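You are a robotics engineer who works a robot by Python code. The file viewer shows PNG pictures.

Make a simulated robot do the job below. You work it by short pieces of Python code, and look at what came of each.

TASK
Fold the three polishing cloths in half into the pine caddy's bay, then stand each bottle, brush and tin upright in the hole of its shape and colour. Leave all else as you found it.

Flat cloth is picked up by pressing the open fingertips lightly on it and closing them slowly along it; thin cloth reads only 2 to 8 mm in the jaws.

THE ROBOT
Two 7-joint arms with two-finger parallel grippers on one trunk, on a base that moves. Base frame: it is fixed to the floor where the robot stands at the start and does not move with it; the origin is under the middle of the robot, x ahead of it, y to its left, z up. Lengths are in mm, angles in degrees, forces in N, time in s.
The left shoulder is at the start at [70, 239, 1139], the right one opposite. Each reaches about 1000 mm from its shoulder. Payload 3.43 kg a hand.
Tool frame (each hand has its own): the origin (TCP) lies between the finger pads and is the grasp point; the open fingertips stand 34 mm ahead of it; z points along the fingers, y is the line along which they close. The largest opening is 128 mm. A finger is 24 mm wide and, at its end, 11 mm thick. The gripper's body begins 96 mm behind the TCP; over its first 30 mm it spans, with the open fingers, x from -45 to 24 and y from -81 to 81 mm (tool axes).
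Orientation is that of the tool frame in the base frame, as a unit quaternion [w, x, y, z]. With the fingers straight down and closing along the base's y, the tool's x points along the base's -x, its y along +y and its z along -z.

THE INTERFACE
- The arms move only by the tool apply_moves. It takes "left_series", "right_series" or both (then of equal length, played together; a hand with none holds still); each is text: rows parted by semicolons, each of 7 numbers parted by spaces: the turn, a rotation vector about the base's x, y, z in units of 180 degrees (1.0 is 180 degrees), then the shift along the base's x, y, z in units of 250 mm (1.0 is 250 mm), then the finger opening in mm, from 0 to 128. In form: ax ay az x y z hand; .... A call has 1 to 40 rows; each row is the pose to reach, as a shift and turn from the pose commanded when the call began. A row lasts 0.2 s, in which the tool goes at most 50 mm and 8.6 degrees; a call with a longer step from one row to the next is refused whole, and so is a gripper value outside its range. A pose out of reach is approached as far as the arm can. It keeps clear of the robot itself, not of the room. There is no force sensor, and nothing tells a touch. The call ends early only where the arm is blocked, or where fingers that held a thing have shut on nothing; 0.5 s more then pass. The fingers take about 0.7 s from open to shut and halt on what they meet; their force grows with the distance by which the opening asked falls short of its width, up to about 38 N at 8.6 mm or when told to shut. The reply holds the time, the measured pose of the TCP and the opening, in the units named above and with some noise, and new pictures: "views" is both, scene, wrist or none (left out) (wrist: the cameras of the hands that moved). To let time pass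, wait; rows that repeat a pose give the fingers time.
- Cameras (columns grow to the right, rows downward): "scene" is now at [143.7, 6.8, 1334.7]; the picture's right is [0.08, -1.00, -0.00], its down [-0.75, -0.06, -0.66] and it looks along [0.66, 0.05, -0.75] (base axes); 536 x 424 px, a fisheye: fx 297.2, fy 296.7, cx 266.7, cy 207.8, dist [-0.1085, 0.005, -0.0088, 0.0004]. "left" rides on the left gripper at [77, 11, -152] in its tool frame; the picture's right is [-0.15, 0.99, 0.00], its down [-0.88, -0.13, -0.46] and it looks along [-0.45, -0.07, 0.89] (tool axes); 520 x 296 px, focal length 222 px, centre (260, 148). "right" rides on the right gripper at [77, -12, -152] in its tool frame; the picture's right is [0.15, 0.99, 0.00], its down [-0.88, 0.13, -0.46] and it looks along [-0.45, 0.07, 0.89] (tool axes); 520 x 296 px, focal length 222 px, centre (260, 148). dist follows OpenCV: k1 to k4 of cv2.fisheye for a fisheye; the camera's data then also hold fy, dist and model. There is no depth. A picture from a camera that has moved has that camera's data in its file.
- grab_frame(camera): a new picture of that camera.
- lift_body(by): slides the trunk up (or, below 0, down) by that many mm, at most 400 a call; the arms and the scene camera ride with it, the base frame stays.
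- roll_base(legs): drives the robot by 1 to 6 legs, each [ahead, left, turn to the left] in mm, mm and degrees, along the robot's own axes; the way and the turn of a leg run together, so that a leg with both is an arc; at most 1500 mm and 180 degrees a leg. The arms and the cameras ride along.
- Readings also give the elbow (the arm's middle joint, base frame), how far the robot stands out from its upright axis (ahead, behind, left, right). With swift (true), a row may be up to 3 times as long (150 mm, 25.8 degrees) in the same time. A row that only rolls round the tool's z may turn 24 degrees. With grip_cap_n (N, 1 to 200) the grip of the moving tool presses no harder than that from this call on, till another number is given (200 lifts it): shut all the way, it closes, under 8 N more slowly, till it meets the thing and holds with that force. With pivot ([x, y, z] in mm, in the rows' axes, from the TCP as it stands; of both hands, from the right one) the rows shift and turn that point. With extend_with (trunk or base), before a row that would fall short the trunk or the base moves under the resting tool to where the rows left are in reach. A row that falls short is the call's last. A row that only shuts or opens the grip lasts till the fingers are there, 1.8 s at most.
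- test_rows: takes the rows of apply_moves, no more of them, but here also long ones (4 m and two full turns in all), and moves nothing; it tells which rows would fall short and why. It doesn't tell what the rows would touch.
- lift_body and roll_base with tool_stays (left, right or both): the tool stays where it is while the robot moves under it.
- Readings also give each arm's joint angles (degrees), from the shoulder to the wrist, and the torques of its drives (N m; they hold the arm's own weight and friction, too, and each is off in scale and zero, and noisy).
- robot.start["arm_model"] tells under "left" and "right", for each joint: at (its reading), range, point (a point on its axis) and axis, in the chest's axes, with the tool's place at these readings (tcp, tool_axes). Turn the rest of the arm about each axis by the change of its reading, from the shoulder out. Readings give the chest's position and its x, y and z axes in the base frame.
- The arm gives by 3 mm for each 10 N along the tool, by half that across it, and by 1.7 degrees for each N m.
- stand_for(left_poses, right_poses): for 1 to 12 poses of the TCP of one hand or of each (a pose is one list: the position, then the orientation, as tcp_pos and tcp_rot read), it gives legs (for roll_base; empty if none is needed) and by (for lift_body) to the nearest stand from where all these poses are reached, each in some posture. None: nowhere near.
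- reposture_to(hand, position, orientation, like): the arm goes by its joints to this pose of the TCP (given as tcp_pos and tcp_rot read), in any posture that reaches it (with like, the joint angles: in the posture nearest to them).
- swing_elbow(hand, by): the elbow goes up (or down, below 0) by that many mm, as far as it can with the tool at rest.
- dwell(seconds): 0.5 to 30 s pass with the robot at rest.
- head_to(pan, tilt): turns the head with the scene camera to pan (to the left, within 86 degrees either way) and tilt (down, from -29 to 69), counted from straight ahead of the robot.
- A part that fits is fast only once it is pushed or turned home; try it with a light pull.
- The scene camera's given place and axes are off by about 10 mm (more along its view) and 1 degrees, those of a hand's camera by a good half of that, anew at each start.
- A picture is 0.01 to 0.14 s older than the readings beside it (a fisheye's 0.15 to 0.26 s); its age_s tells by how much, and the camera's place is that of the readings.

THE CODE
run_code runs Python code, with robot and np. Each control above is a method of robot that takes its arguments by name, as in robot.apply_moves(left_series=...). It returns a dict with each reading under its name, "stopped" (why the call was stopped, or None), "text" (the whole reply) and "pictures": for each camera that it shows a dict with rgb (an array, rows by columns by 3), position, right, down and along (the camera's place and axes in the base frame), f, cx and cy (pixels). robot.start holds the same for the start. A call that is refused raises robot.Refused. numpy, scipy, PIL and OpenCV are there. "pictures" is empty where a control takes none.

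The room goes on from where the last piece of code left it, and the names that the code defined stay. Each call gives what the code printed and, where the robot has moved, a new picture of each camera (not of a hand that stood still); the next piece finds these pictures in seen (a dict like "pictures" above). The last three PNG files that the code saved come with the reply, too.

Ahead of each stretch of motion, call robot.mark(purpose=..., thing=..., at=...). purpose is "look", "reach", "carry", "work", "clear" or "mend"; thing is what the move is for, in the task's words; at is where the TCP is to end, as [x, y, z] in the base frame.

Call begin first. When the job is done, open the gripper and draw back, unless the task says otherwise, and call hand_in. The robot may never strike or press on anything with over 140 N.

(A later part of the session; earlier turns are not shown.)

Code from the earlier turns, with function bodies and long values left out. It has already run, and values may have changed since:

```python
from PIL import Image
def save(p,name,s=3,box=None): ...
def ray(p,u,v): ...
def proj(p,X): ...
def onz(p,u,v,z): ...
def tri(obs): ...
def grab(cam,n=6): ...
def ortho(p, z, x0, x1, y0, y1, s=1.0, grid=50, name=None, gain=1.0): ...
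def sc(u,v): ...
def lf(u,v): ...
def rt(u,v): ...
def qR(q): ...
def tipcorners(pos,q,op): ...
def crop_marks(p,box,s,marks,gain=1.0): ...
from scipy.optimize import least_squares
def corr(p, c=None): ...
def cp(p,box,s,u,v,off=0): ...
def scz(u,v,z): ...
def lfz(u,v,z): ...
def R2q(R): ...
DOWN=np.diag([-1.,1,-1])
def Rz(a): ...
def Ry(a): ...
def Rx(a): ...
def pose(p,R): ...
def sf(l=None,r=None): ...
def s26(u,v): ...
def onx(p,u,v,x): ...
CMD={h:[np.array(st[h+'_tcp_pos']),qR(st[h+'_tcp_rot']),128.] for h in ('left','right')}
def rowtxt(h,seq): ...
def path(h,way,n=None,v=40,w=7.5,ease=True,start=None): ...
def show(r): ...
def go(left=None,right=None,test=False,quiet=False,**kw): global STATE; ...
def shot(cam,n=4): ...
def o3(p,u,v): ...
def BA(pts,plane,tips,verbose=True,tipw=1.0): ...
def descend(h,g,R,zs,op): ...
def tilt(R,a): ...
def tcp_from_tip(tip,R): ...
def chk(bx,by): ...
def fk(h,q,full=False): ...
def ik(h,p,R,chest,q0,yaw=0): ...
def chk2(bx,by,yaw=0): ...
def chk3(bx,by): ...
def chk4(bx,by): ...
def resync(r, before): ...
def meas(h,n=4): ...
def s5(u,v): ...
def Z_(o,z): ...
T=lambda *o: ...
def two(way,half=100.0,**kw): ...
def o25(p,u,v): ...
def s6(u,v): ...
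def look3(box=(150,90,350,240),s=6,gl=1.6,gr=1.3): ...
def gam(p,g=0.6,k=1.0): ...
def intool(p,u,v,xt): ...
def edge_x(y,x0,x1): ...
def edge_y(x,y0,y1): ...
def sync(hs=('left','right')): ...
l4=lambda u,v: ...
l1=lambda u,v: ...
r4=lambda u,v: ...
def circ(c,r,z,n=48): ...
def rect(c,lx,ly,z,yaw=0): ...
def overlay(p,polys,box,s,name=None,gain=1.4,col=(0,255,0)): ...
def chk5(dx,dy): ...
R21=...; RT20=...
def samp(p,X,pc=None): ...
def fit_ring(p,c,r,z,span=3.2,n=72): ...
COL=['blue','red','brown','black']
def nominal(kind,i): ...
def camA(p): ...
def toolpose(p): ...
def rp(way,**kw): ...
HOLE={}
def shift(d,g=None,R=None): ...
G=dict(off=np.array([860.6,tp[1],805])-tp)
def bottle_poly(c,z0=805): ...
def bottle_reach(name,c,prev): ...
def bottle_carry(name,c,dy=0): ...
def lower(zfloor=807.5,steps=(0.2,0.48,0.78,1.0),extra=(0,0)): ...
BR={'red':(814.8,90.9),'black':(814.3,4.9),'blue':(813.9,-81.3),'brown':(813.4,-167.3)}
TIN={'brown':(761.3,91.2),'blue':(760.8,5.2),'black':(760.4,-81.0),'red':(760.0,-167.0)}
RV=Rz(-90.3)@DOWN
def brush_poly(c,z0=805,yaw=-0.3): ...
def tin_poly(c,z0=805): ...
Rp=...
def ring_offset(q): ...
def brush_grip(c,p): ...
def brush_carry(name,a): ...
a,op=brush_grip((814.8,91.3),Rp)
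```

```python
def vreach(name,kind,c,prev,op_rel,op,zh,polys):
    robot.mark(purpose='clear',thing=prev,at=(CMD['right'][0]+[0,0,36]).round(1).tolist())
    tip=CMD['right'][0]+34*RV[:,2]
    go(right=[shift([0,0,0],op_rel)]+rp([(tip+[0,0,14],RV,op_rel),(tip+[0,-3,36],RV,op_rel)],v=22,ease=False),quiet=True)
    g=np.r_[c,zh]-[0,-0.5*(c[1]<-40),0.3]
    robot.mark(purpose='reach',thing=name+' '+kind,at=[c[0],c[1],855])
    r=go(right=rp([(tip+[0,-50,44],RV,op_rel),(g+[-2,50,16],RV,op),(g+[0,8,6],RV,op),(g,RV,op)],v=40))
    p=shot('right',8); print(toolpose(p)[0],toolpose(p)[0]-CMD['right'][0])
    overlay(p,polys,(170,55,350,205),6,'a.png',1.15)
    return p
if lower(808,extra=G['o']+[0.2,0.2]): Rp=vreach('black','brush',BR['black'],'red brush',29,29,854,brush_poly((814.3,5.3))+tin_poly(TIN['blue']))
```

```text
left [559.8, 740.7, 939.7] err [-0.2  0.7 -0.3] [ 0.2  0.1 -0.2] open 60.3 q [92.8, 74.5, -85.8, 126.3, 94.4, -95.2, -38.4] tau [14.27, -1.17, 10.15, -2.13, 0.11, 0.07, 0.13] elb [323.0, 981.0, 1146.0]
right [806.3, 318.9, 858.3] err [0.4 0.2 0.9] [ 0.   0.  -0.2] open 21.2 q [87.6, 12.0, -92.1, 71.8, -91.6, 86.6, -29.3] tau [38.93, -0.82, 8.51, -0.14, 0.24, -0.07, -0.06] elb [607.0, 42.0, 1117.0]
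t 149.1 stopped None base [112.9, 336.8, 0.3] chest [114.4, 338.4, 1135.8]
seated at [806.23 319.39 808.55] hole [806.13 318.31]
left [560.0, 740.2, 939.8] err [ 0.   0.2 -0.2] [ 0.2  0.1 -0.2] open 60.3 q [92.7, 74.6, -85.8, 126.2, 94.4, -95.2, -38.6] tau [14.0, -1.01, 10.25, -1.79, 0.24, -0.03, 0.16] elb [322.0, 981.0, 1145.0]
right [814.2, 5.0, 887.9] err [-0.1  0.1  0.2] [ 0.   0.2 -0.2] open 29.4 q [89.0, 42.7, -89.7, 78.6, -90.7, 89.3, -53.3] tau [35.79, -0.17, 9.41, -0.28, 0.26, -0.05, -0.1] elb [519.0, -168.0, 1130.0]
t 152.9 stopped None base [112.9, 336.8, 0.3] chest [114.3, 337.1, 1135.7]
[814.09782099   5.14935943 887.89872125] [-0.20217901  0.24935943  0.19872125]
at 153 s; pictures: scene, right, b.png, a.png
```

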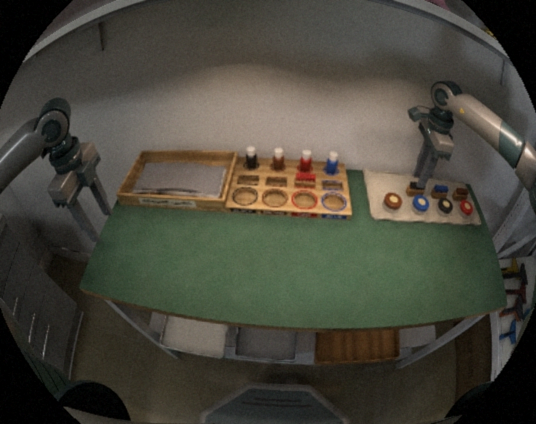

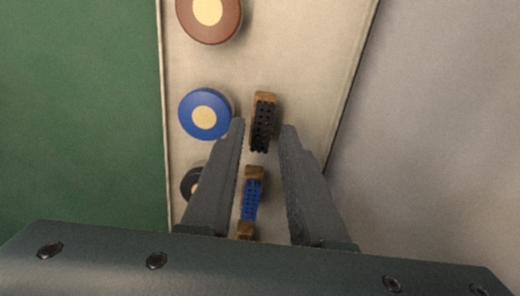

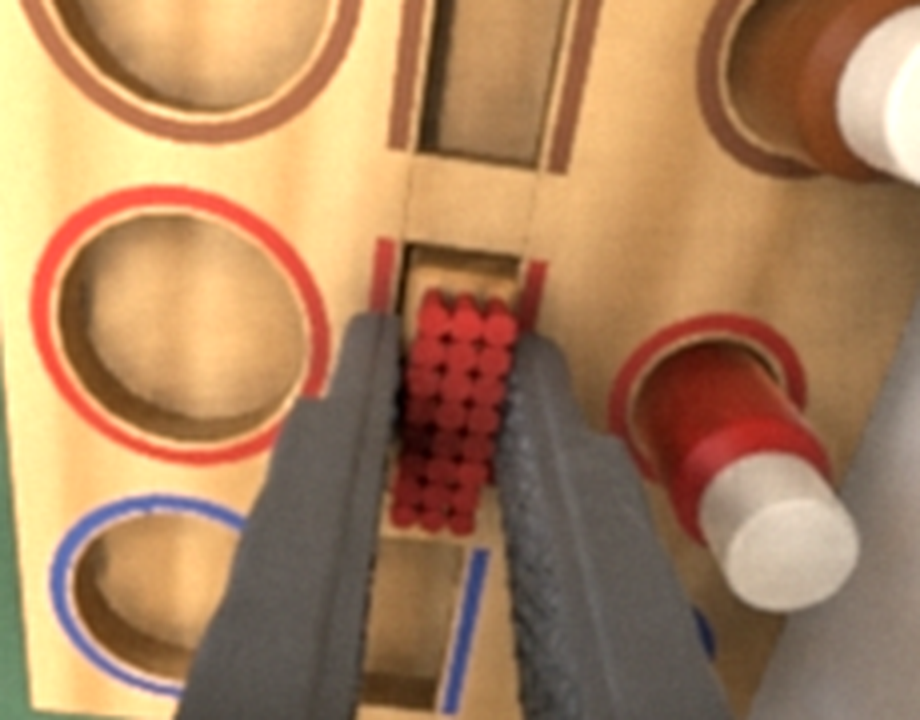

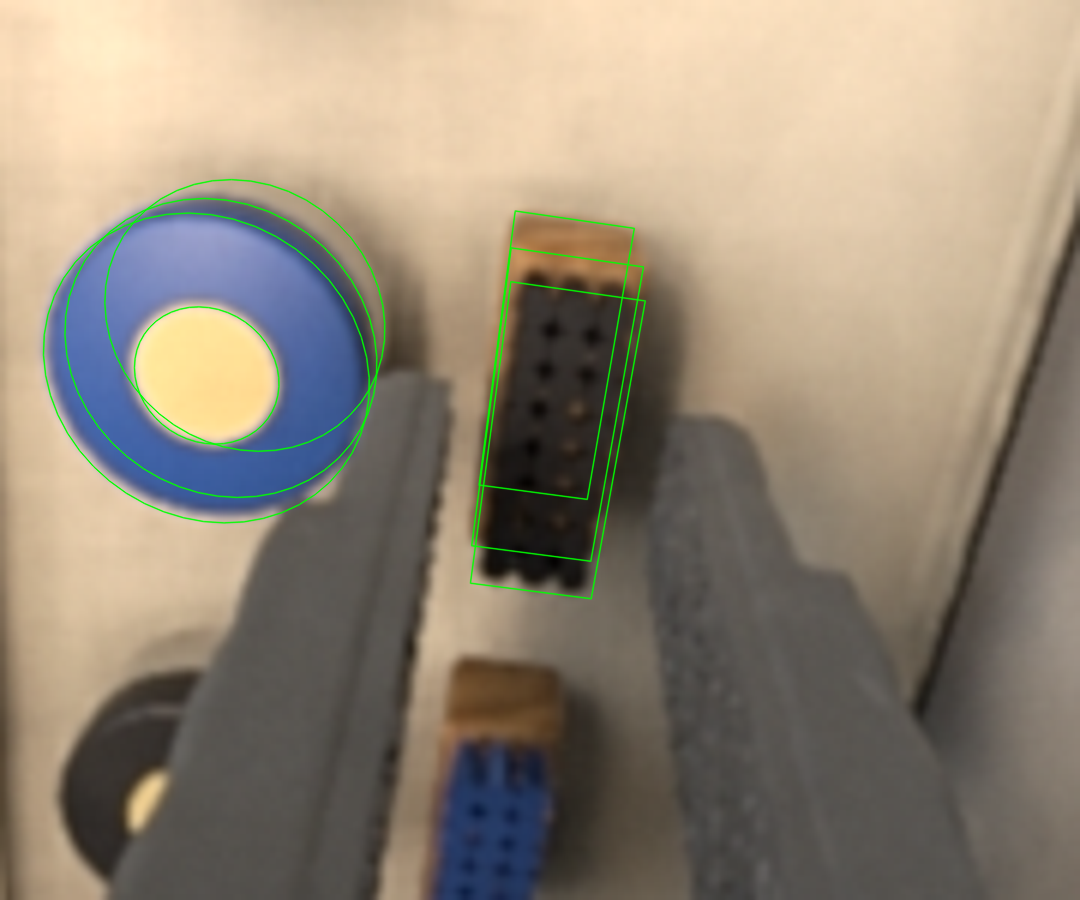

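```python
a,op=brush_grip((813.8,5.4),Rp)
if 17<op<23: Rq=brush_carry('black',a)
else: Image.fromarray(a).save('a.png')
```

```text
opening 21.2 [814.6, 5.1, 855.3]
left [560.0, 740.5, 939.8] err [ 0.   0.5 -0.2] [ 0.2  0.1 -0.2] open 60.3 q [94.8, 74.4, -87.8, 126.3, 94.7, -94.8, -38.3] tau [13.94, -1.18, 9.54, -1.78, 0.2, 0.16, 0.04] elb [323.0, 981.0, 1148.0]
right [807.4, 459.7, 880.1] err [ 0.4  0.2 -0.1] [ 0.1 -0.1 -0.3] open 21.2 q [89.2, -7.1, -91.4, 51.7, -90.0, 88.1, -30.3] tau [39.89, -0.7, 7.87, -0.31, 0.25, -0.08, -0.05] elb [602.0, 185.0, 1128.0]
t 159.3 stopped None base [112.9, 336.8, 0.3] chest [114.6, 339.1, 1134.5]
  ring tin brown [-0.45  1.57] 29.19 43 0.07
  ring tin black [-0.47  1.32] 29.2 71 0.07
bottom [807.27 460.02 829.83] hole [807.02 460.12] local offset [-0.46  1.44]
at 159 s; pictures: scene, right, a.png
```

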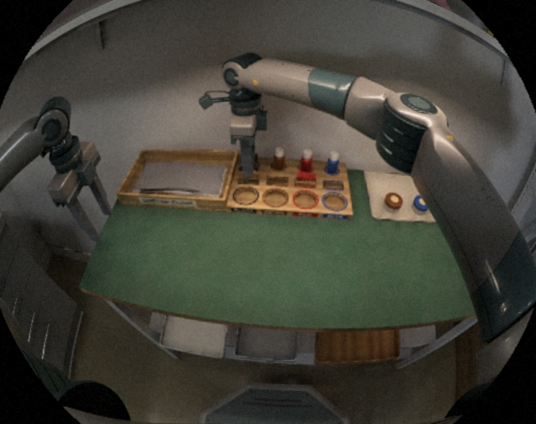

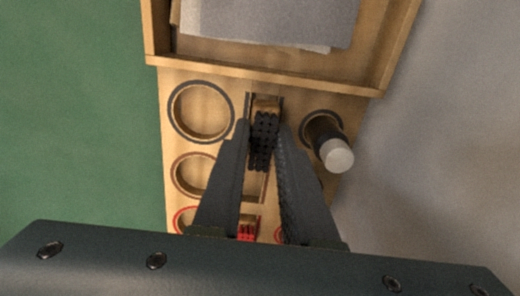

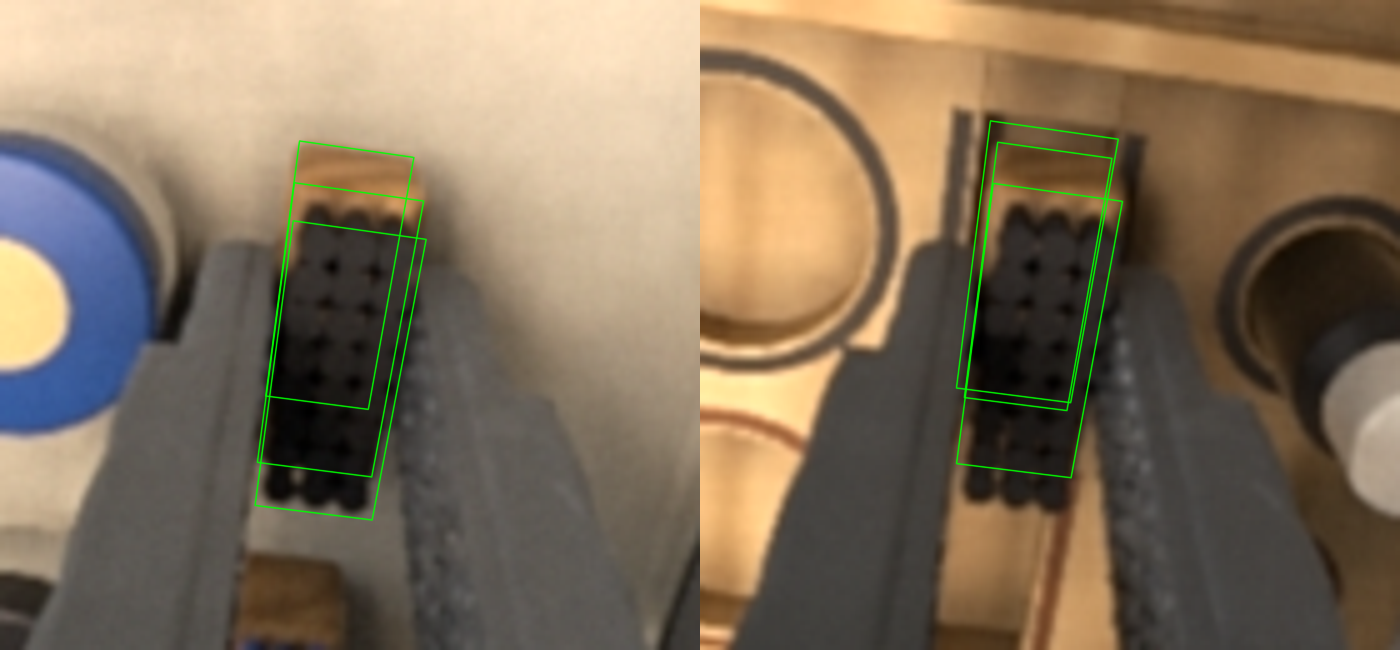

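```python
if lower(808,extra=[-0.4,1.0]): Rp=vreach('blue','brush',(813.4,-80.8),'black brush',29,29,854,brush_poly((813.4,-80.6))+tin_poly(TIN['black']))
```

```text
left [559.9, 740.7, 939.7] err [-0.1  0.7 -0.3] [ 0.2  0.1 -0.2] open 60.3 q [94.7, 74.4, -87.8, 126.3, 94.7, -94.8, -38.3] tau [13.49, -1.98, 9.21, -2.19, 0.02, 0.1, 0.03] elb [323.0, 981.0, 1148.0]
right [806.9, 461.0, 859.3] err [0.5 0.4 0.9] [ 0.1 -0.1 -0.3] open 21.2 q [87.6, -7.4, -92.2, 51.2, -90.9, 86.7, -30.5] tau [37.87, -1.0, 6.92, -0.05, 0.52, 0.11, -0.02] elb [601.0, 187.0, 1116.0]
t 160.7 stopped None base [112.9, 336.8, 0.3] chest [114.4, 339.2, 1134.6]
seated at [806.78 461.27 809.06] hole [807.02 460.12]
left [560.0, 739.9, 939.9] err [ 0.  -0.1 -0.1] [ 0.2  0.1 -0.2] open 60.3 q [94.5, 74.6, -87.9, 126.2, 94.5, -94.5, -38.6] tau [14.06, -1.64, 10.33, -2.65, 0.11, 0.05, 0.13] elb [322.0, 981.0, 1149.0]
right [813.4, -80.5, 887.8] err [ 0.  -0.2  0.1] [ 0.1 -0.1 -0.3] open 29.4 q [89.2, 48.3, -90.2, 74.0, -90.4, 88.8, -63.5] tau [34.74, -0.86, 9.4, -0.23, 0.29, -0.03, -0.05] elb [492.0, -199.0, 1132.0]
t 166.4 stopped None base [112.9, 336.8, 0.3] chest [114.3, 336.9, 1136.4]
[813.35436432 -80.38109609 887.93687997] [-0.04563568 -0.08109609  0.23687997]
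at 166 s; pictures: scene, right, b.png, a.png
```

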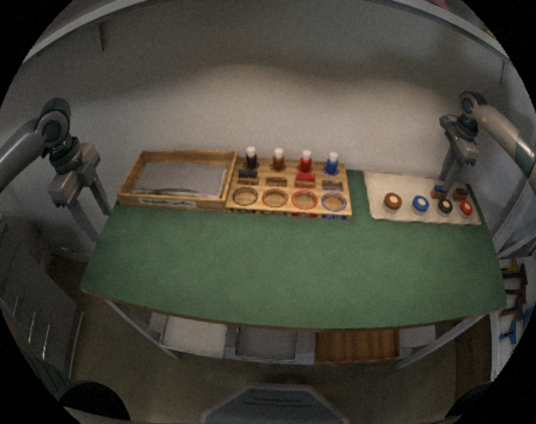

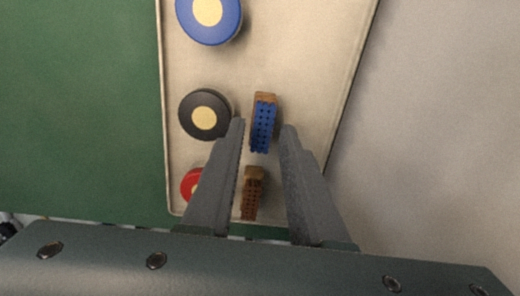

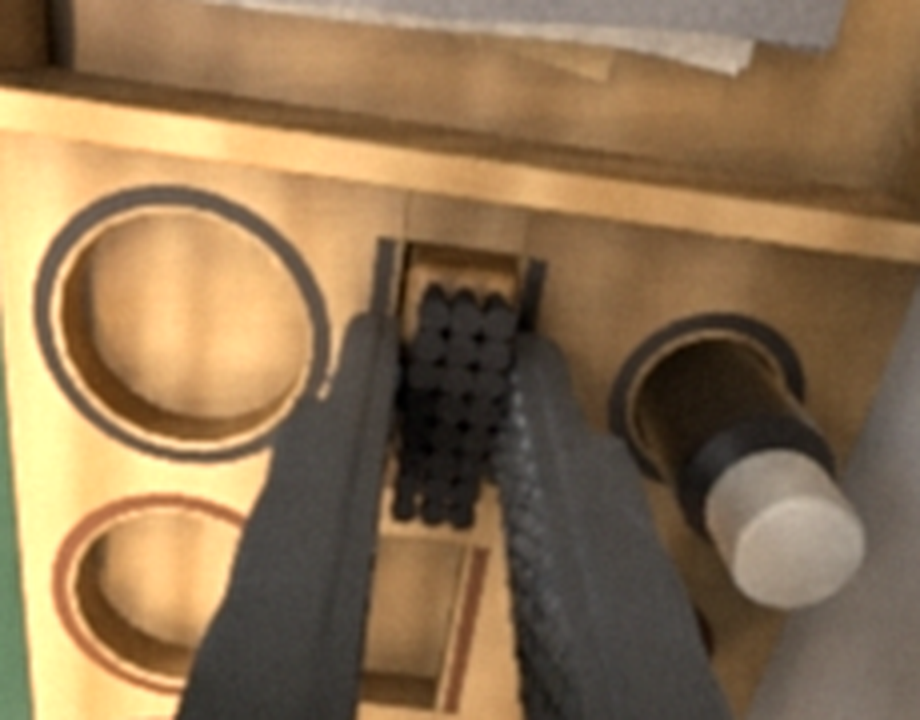

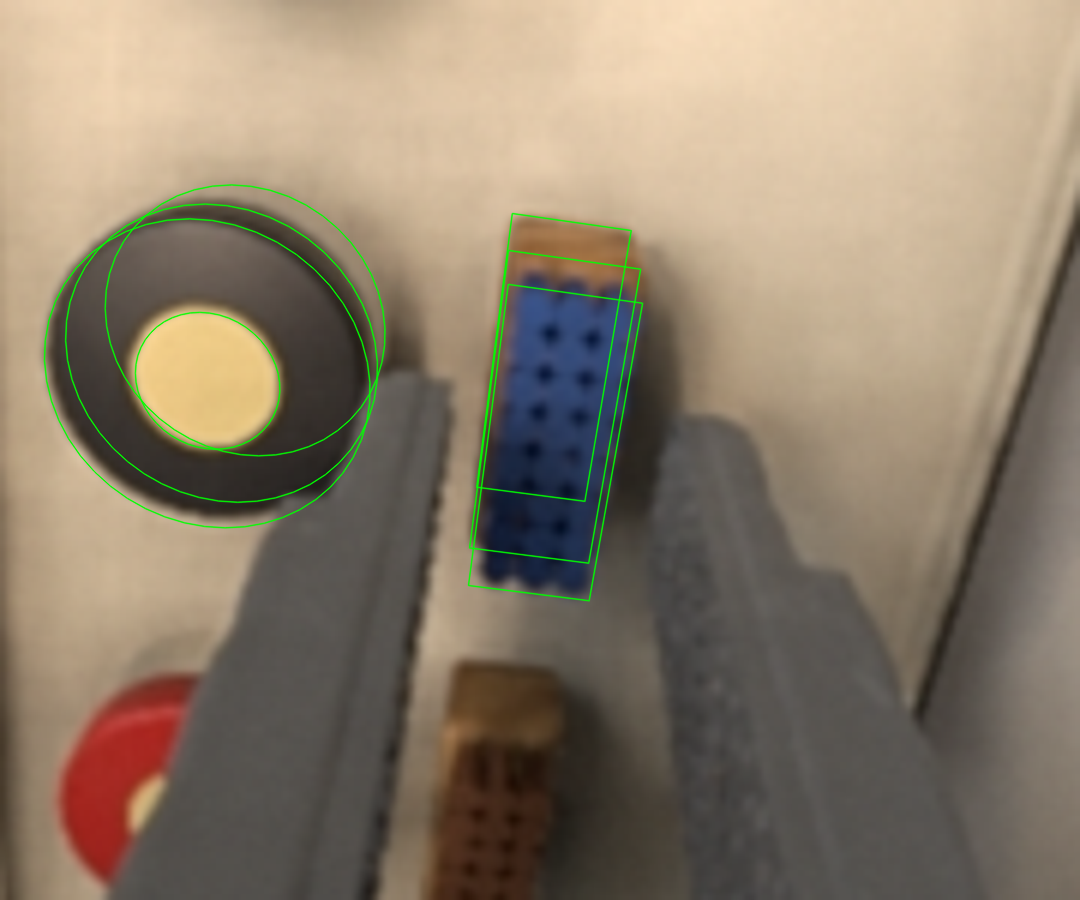

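```python
a,op=brush_grip((813.2,-80.4),Rp)
if 17<op<23: Rq=brush_carry('blue',a)
else: Image.fromarray(a).save('a.png')
```

```text
opening 21.2 [813.3, -79.3, 855.0]
left [560.0, 740.7, 939.6] err [ 0.   0.7 -0.4] [ 0.2  0.1 -0.2] open 60.3 q [91.7, 74.5, -85.0, 126.3, 94.1, -95.2, -38.5] tau [14.46, -0.74, 9.56, -1.27, 0.03, 0.12, 0.02] elb [322.0, 981.0, 1146.0]
right [805.9, 248.7, 879.8] err [ 0.1  0.5 -0.2] [ 0.2 -0.1 -0.2] open 21.2 q [88.7, 20.7, -91.0, 78.1, -90.9, 87.9, -31.8] tau [39.24, -0.33, 9.69, -0.46, 0.32, -0.06, -0.12] elb [594.0, -21.0, 1129.0]
t 172.5 stopped None base [112.9, 336.8, 0.3] chest [114.6, 338.1, 1138.4]
  ring tin blue [-0.3   0.61] 29.2 67 0.07
  ring tin red [-0.25  0.43] 29.19 52 0.07
bottom [805.87 247.54 829.82] hole [805.78 247.49] local offset [-0.28  0.52]
at 172 s; pictures: scene, right, a.png
```

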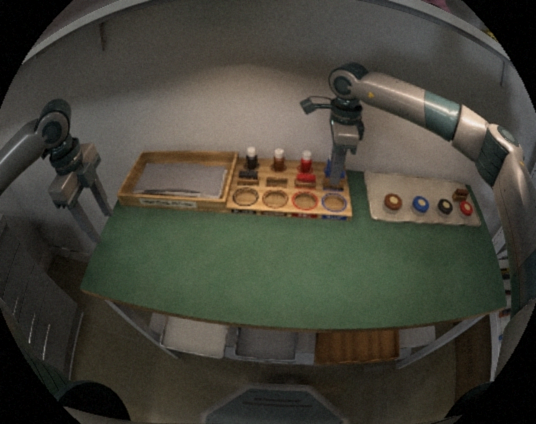

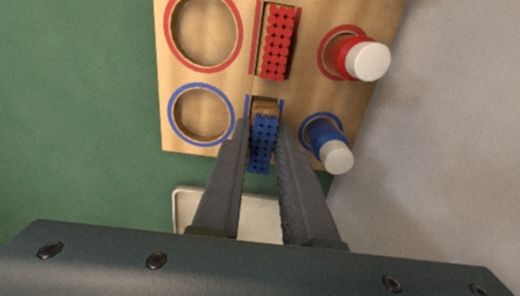

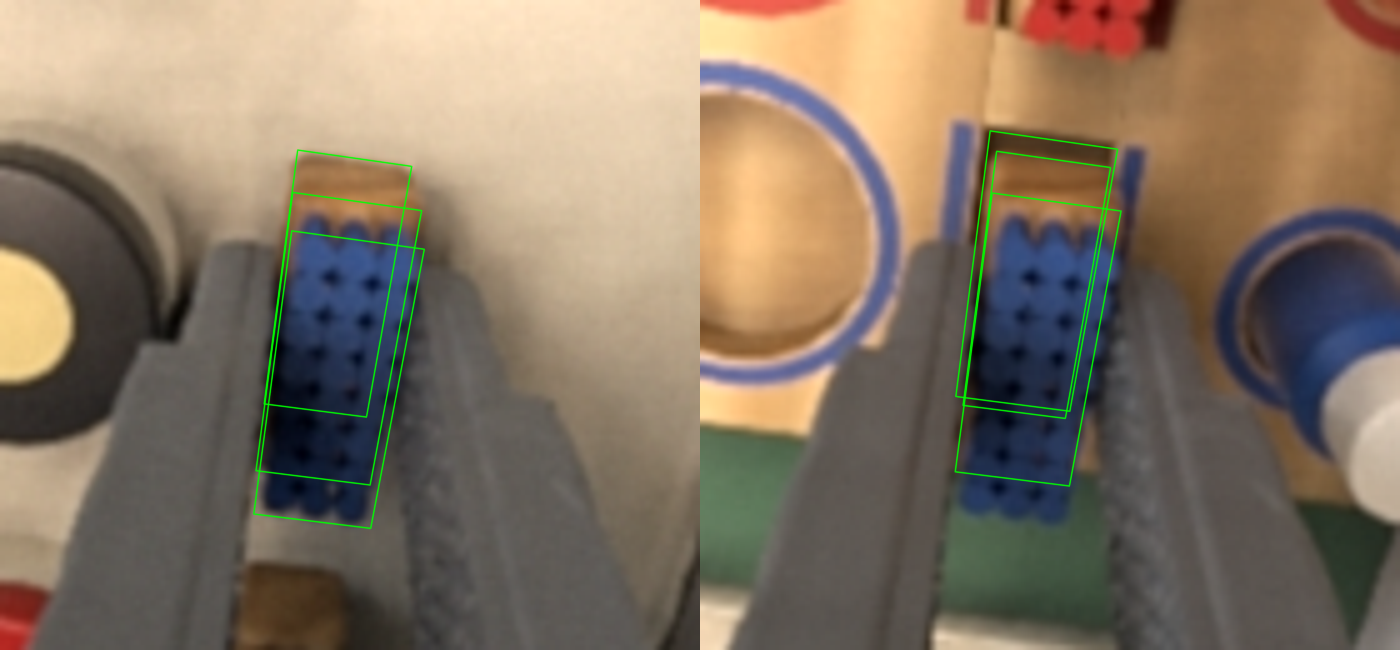

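```python
if lower(808,extra=[-0.2,0.2]): Rp=vreach('brown','brush',(813.0,-166.4),'blue brush',29,29,854,brush_poly((813.0,-166.2))+tin_poly((759.8,-166.4)))
```

```text
left [559.6, 741.1, 939.5] err [-0.4  1.1 -0.5] [ 0.2  0.1 -0.1] open 60.3 q [91.7, 74.5, -85.0, 126.3, 94.0, -95.2, -38.4] tau [14.6, -0.95, 10.58, -2.24, 0.18, 0.23, 0.13] elb [323.0, 981.0, 1146.0]
right [805.3, 250.7, 862.4] err [-0.2  2.3  4.2] [ 0.5 -0.2 -0.1] open 21.6 q [87.3, 20.5, -91.4, 77.9, -92.0, 86.5, -31.9] tau [33.36, 1.4, 6.86, -0.86, -0.16, 0.51, -0.11] elb [594.0, -20.0, 1119.0]
t 173.6 stopped None base [112.9, 336.9, 0.3] chest [113.8, 338.8, 1138.4]
seated at [805.26 249.69 812.51] hole [805.78 247.49]
at 174 s; pictures: scene, right, b.png
```

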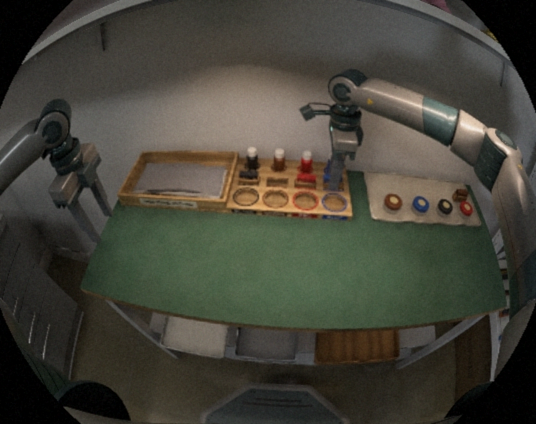

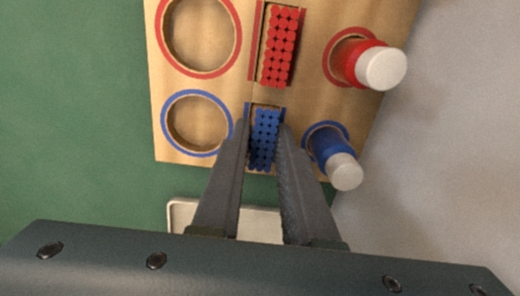

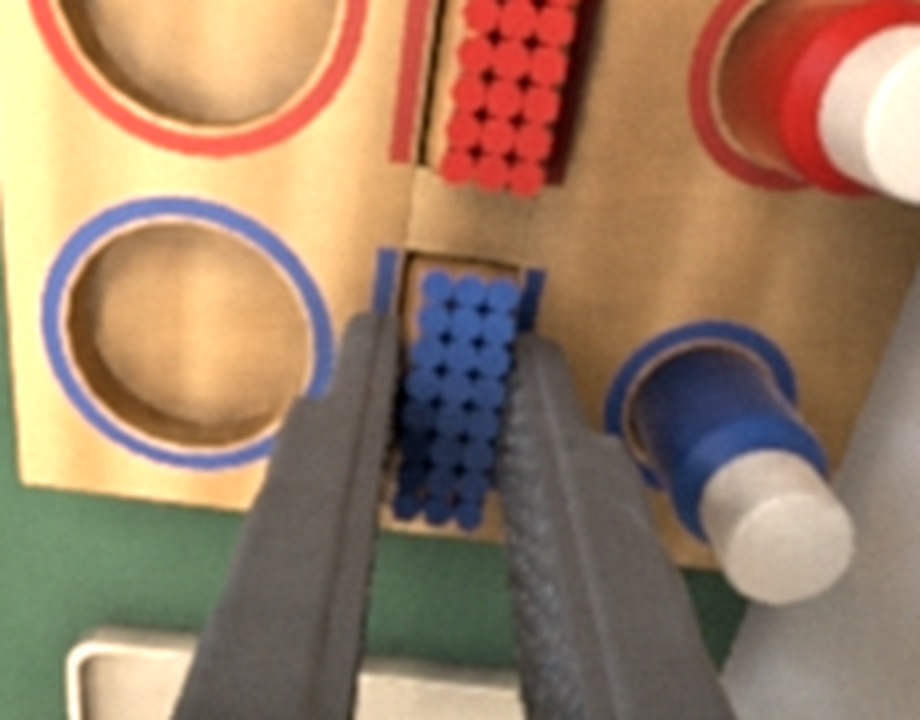

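```python
Rb=shot('right',10); Sb=shot('scene',12)
print(ring_offset(Rb),toolpose(Rb)[0])
a=crop_marks(Rb,(230,90,300,185),12,[],1.6); b=crop_marks(Rq,(230,90,300,185),12,[],1.6)
Image.fromarray(np.hstack([b,a])).save('a.png')
save(np.clip(Sb['rgb']*1.8,0,255),'b.png',14,(290,150,370,215))
```

```text
ring tin blue [-0.35  0.78] 29.22 60 0.06
  ring tin red [-0.31  0.64] 29.21 52 0.05
[-0.32829345  0.71014713] [805.25932526 250.84492144 862.49972787]
at 174 s; pictures: a.png, b.png
```

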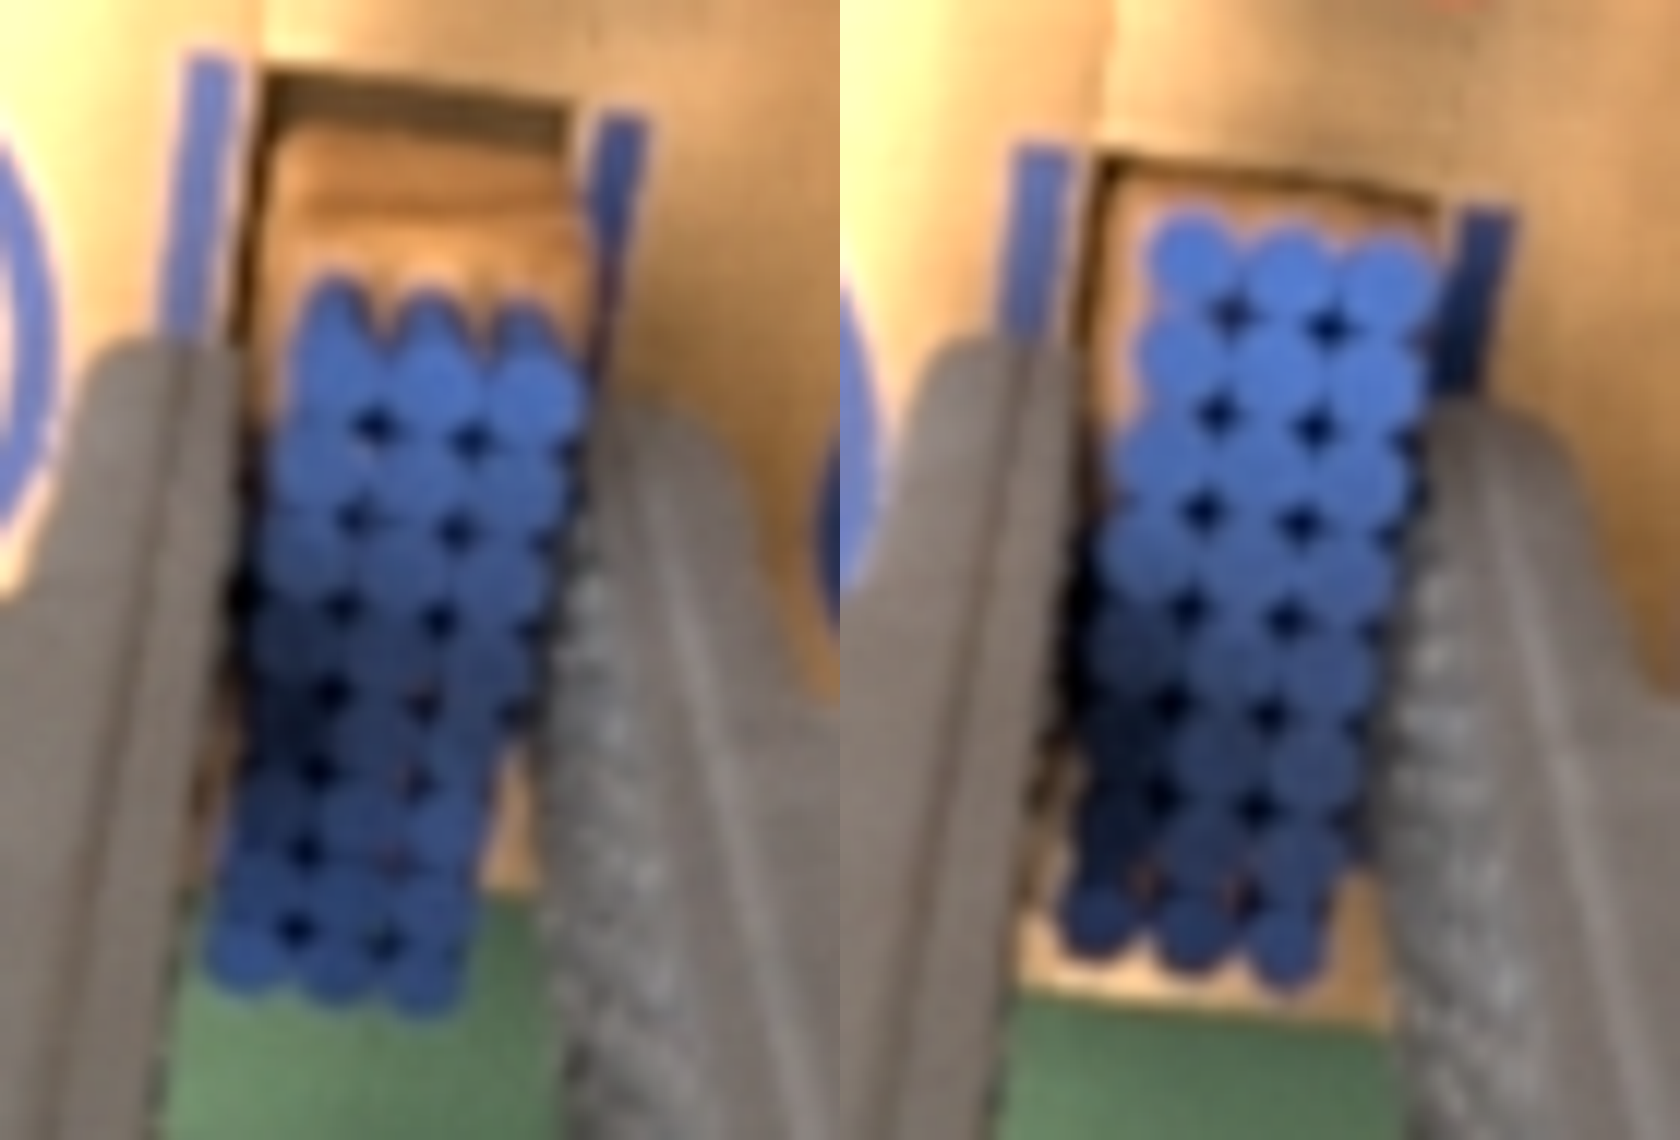

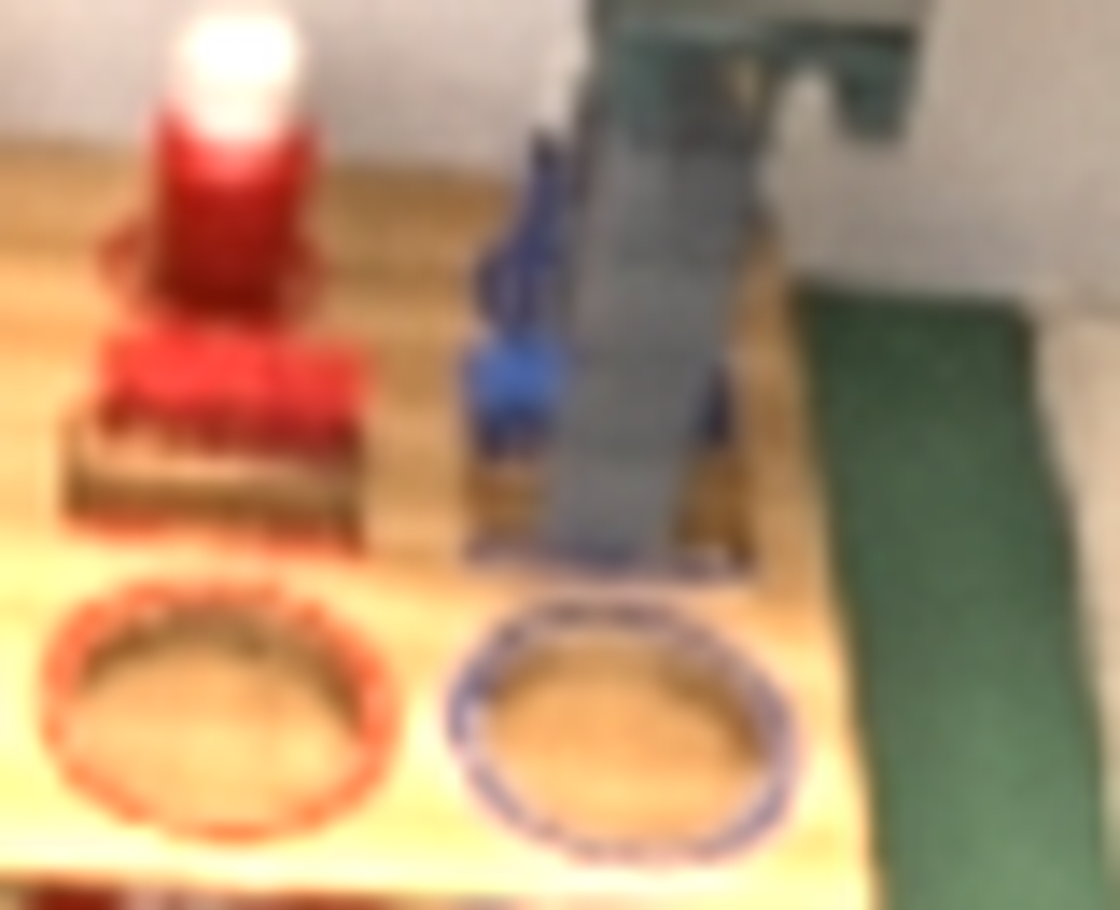

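```python
g0=[(378,425),(473,440),(357,519),(459,531),(342,607),(440,620),(329,692),(427,707),(317,770),(414,781),(306,849),(397,860),(295,929),(385,943)]
g1=[(1230,314),(1330,328),(1217,413),(1317,429),(1203,511),(1300,524),(1188,608),(1285,620),(1175,705),(1270,717),(1162,795),(1254,808),(1147,882),(1238,893)]
uv0=np.array([cp(Rq,(230,90),12,u,v)[1:] for u,v in g0]); uv1=np.array([cp(Rb,(230,90),12,u,v,840)[1:] for u,v in g1])
c0=toolpose(Rq)[0]+G['off']
X0=np.array([onz(corr(Rq),u,v,c0[2]+40) for u,v in uv0]); print('before, rel. to model bottom centre',(X0.mean(0)-c0).round(2),'pitch',np.diff(X0[::2,1]).round(2))
M=X0-X0.mean(0)+[0,0,40]
def f(x): return (proj(corr(Rb),M@Rx(x[3]).T+x[:3])-uv1).ravel()
o=least_squares(f,[805,249,815,-10]); sd=np.sqrt(np.diag(np.linalg.inv(o.jac.T@o.jac)))*np.std(o.fun)
print(o.x.round(2),sd.round(2),np.std(o.fun))
for y,z in [(25,0),(-25,0),(25,25),(-25,25)]: print((y,z),(Rx(o.x[3])@[0,y,z]+o.x[:3]).round(1))
print('slot ends',HOLE['brush','blue'][1]+0.7+np.array([-26.75,26.75]))
oo=ortho(corr(Rb),823,780,835,215,360,8,grid=10,name='a.png',gain=1.4)
```

```text
before, rel. to model bottom centre [-0.06 -0.06 40.  ] pitch [-6.22 -5.98 -5.95 -5.63 -5.87 -6.13]
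[805.26 247.56 816.53 -13.37] [0.12 2.33 1.07 2.66] 0.3075715124521007
(25, 0) [805.3 271.9 810.7]
(-25, 0) [805.3 223.2 822.3]
(25, 25) [805.3 277.7 835.1]
(-25, 25) [805.3 229.  846.6]
slot ends [221.43757608 274.93757608]
at 174 s; pictures: a.png
```

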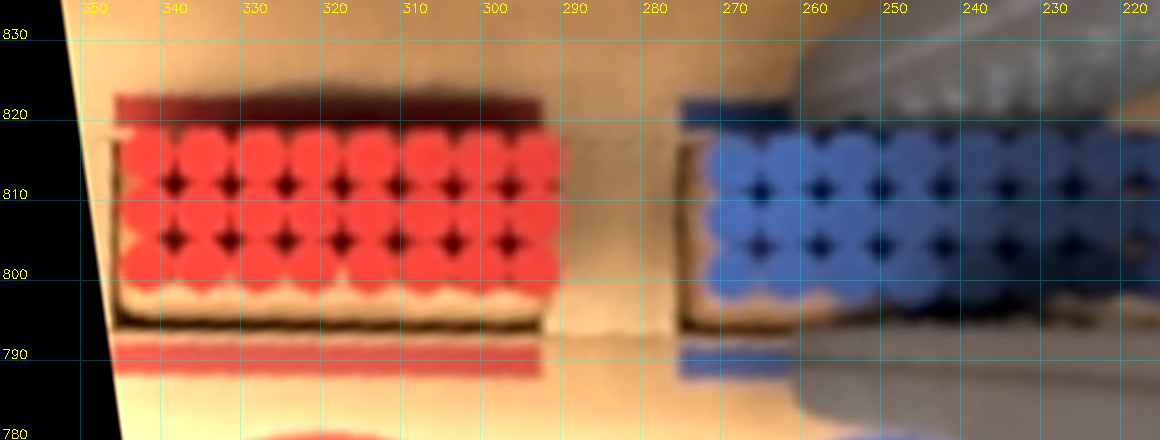

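```python
tp,tR=toolpose(Rb); Bp=o.x[:3].copy(); BRot=Rx(o.x[3])
off_t=tR.T@(Bp-tp); rot_t=tR.T@BRot
Rn=Rx(-o.x[3])@CMD['right'][1]
goal=np.array([805.5,248.9,828.5])
def tcp_for(b,R): return b-R@off_t
robot.mark(purpose='mend',thing='blue brush',at=tcp_for(goal,Rn).round(1).tolist())
R1_=Rx(3)@CMD['right'][1]; R2_=Rx(8)@CMD['right'][1]
rows=[(tcp_for(Bp+[0,0,2],RV),RV,0),(tcp_for(Bp+[0,0.3,7],R1_),R1_,0),(tcp_for(Bp+[0.1,0.9,10.5],R2_),R2_,0),(tcp_for(goal,Rn),Rn,0)]
r=go(right=rows)
Rb2=shot('right',10); tp,tR=toolpose(Rb2); print('brush by earlier fit',(tp+tR@off_t).round(2),'offset',ring_offset(Rb2))
bp=tp+tR@off_t
a=overlay(Rb2,[np.array([x,x+[0,0,.3]]) for x in M@(tR@rot_t).T+bp],(225,70,305,185),10,None,1.5)
b=overlay(Rb2,brush_poly(bp,bp[2])[:2]+[rect(HOLE['brush','blue']+[-0.3,0.7],24,53.5,823,-0.35)],(225,70,305,185),10,None,1.5)
Image.fromarray(np.hstack([a,b])).save('a.png')
```

```text
left [560.0, 741.0, 939.5] err [ 0.   1.  -0.5] [ 0.1  0.1 -0.2] open 60.3 q [91.7, 74.6, -85.0, 126.3, 94.0, -95.1, -38.6] tau [14.09, 0.02, 10.26, -1.7, 0.19, 0.07, 0.14] elb [322.0, 981.0, 1146.0]
right [806.2, 242.5, 874.0] err [ 0.5  0.6 -0. ] [-0.2  0.1 -0.2] open 21.2 q [84.5, 26.9, -85.6, 80.7, -87.3, 80.3, -36.3] tau [38.37, 0.09, 10.17, -0.13, 0.49, -0.25, -0.11] elb [577.0, -65.0, 1103.0]
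t 175.1 stopped None base [112.9, 336.8, 0.3] chest [114.6, 338.1, 1138.4]
  ring tin blue [-0.54  0.88] 29.23 61 0.08
  ring tin red [-0.5   0.77] 29.22 63 0.05
brush by earlier fit [805.68 249.73 828.45] offset [-0.51515919  0.82449545]
at 175 s; pictures: scene, right, a.png
```

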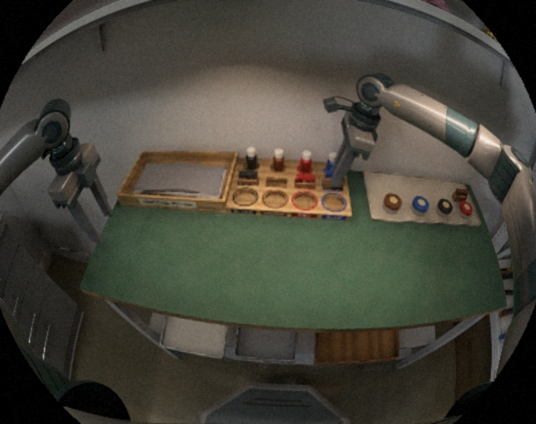

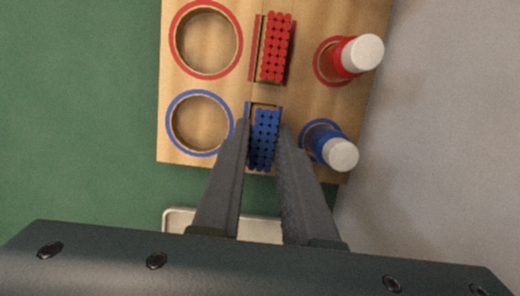

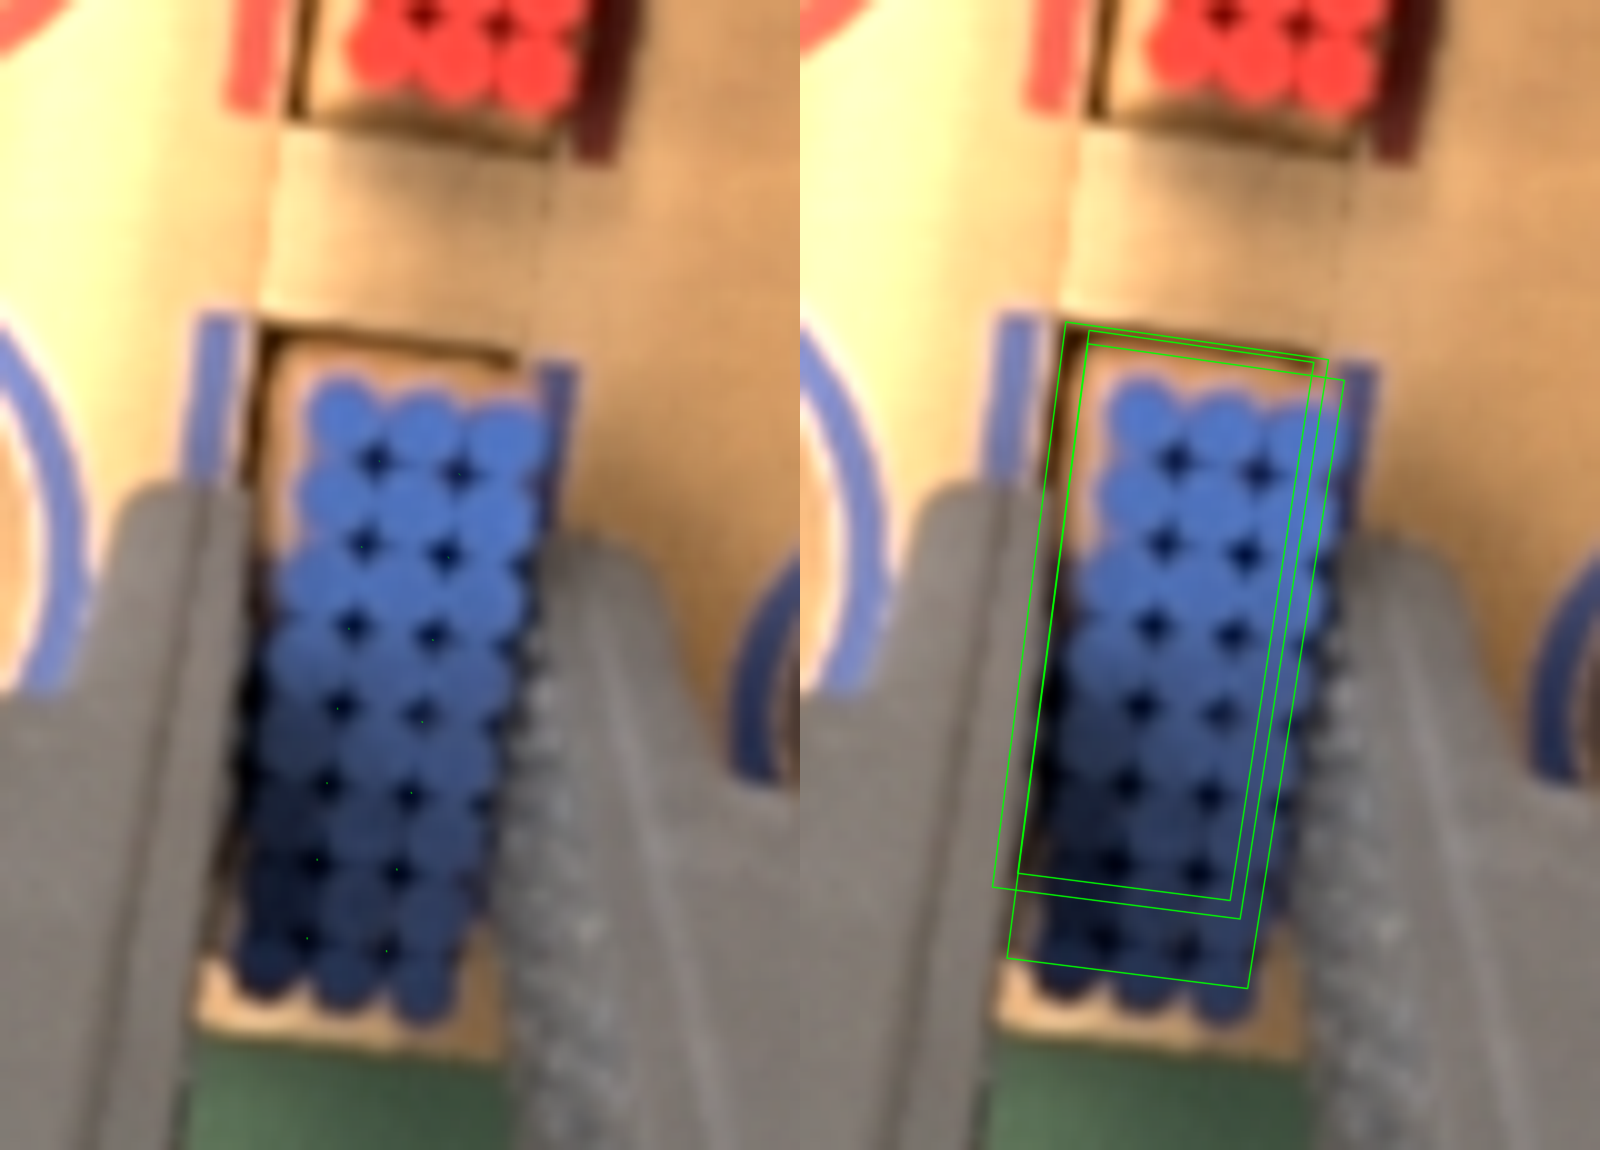

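```python
r=go(right=[shift([-0.3,-0.2,z]) for z in (-3,-6,-9,-11.5,-13.6)])
Rb3=shot('right',8); tp,tR=toolpose(Rb3); bp=tp+tR@off_t; print(bp.round(2))
a=overlay(Rb3,[np.array([x,x+[0,0,.3]]) for x in M@(tR@rot_t).T+bp],(215,70,315,185),9,'a.png',1.5)
```

```text
left [559.7, 740.9, 939.5] err [-0.3  0.9 -0.5] [ 0.2  0.1 -0.2] open 60.3 q [91.7, 74.5, -85.0, 126.2, 94.0, -95.2, -38.5] tau [14.49, -1.21, 10.17, -1.79, 0.16, 0.16, 0.14] elb [323.0, 981.0, 1146.0]
right [805.3, 243.2, 862.8] err [-0.1  1.5  2.4] [-0.1 -0.  -0.1] open 21.4 q [83.6, 26.8, -85.9, 80.6, -88.0, 79.4, -36.5] tau [35.02, 1.12, 8.14, -0.64, -0.04, 0.16, -0.11] elb [577.0, -65.0, 1097.0]
t 176.6 stopped None base [112.9, 336.9, 0.3] chest [114.0, 338.3, 1138.4]
[805.14 250.49 817.31]
at 177 s; pictures: scene, right, a.png
```

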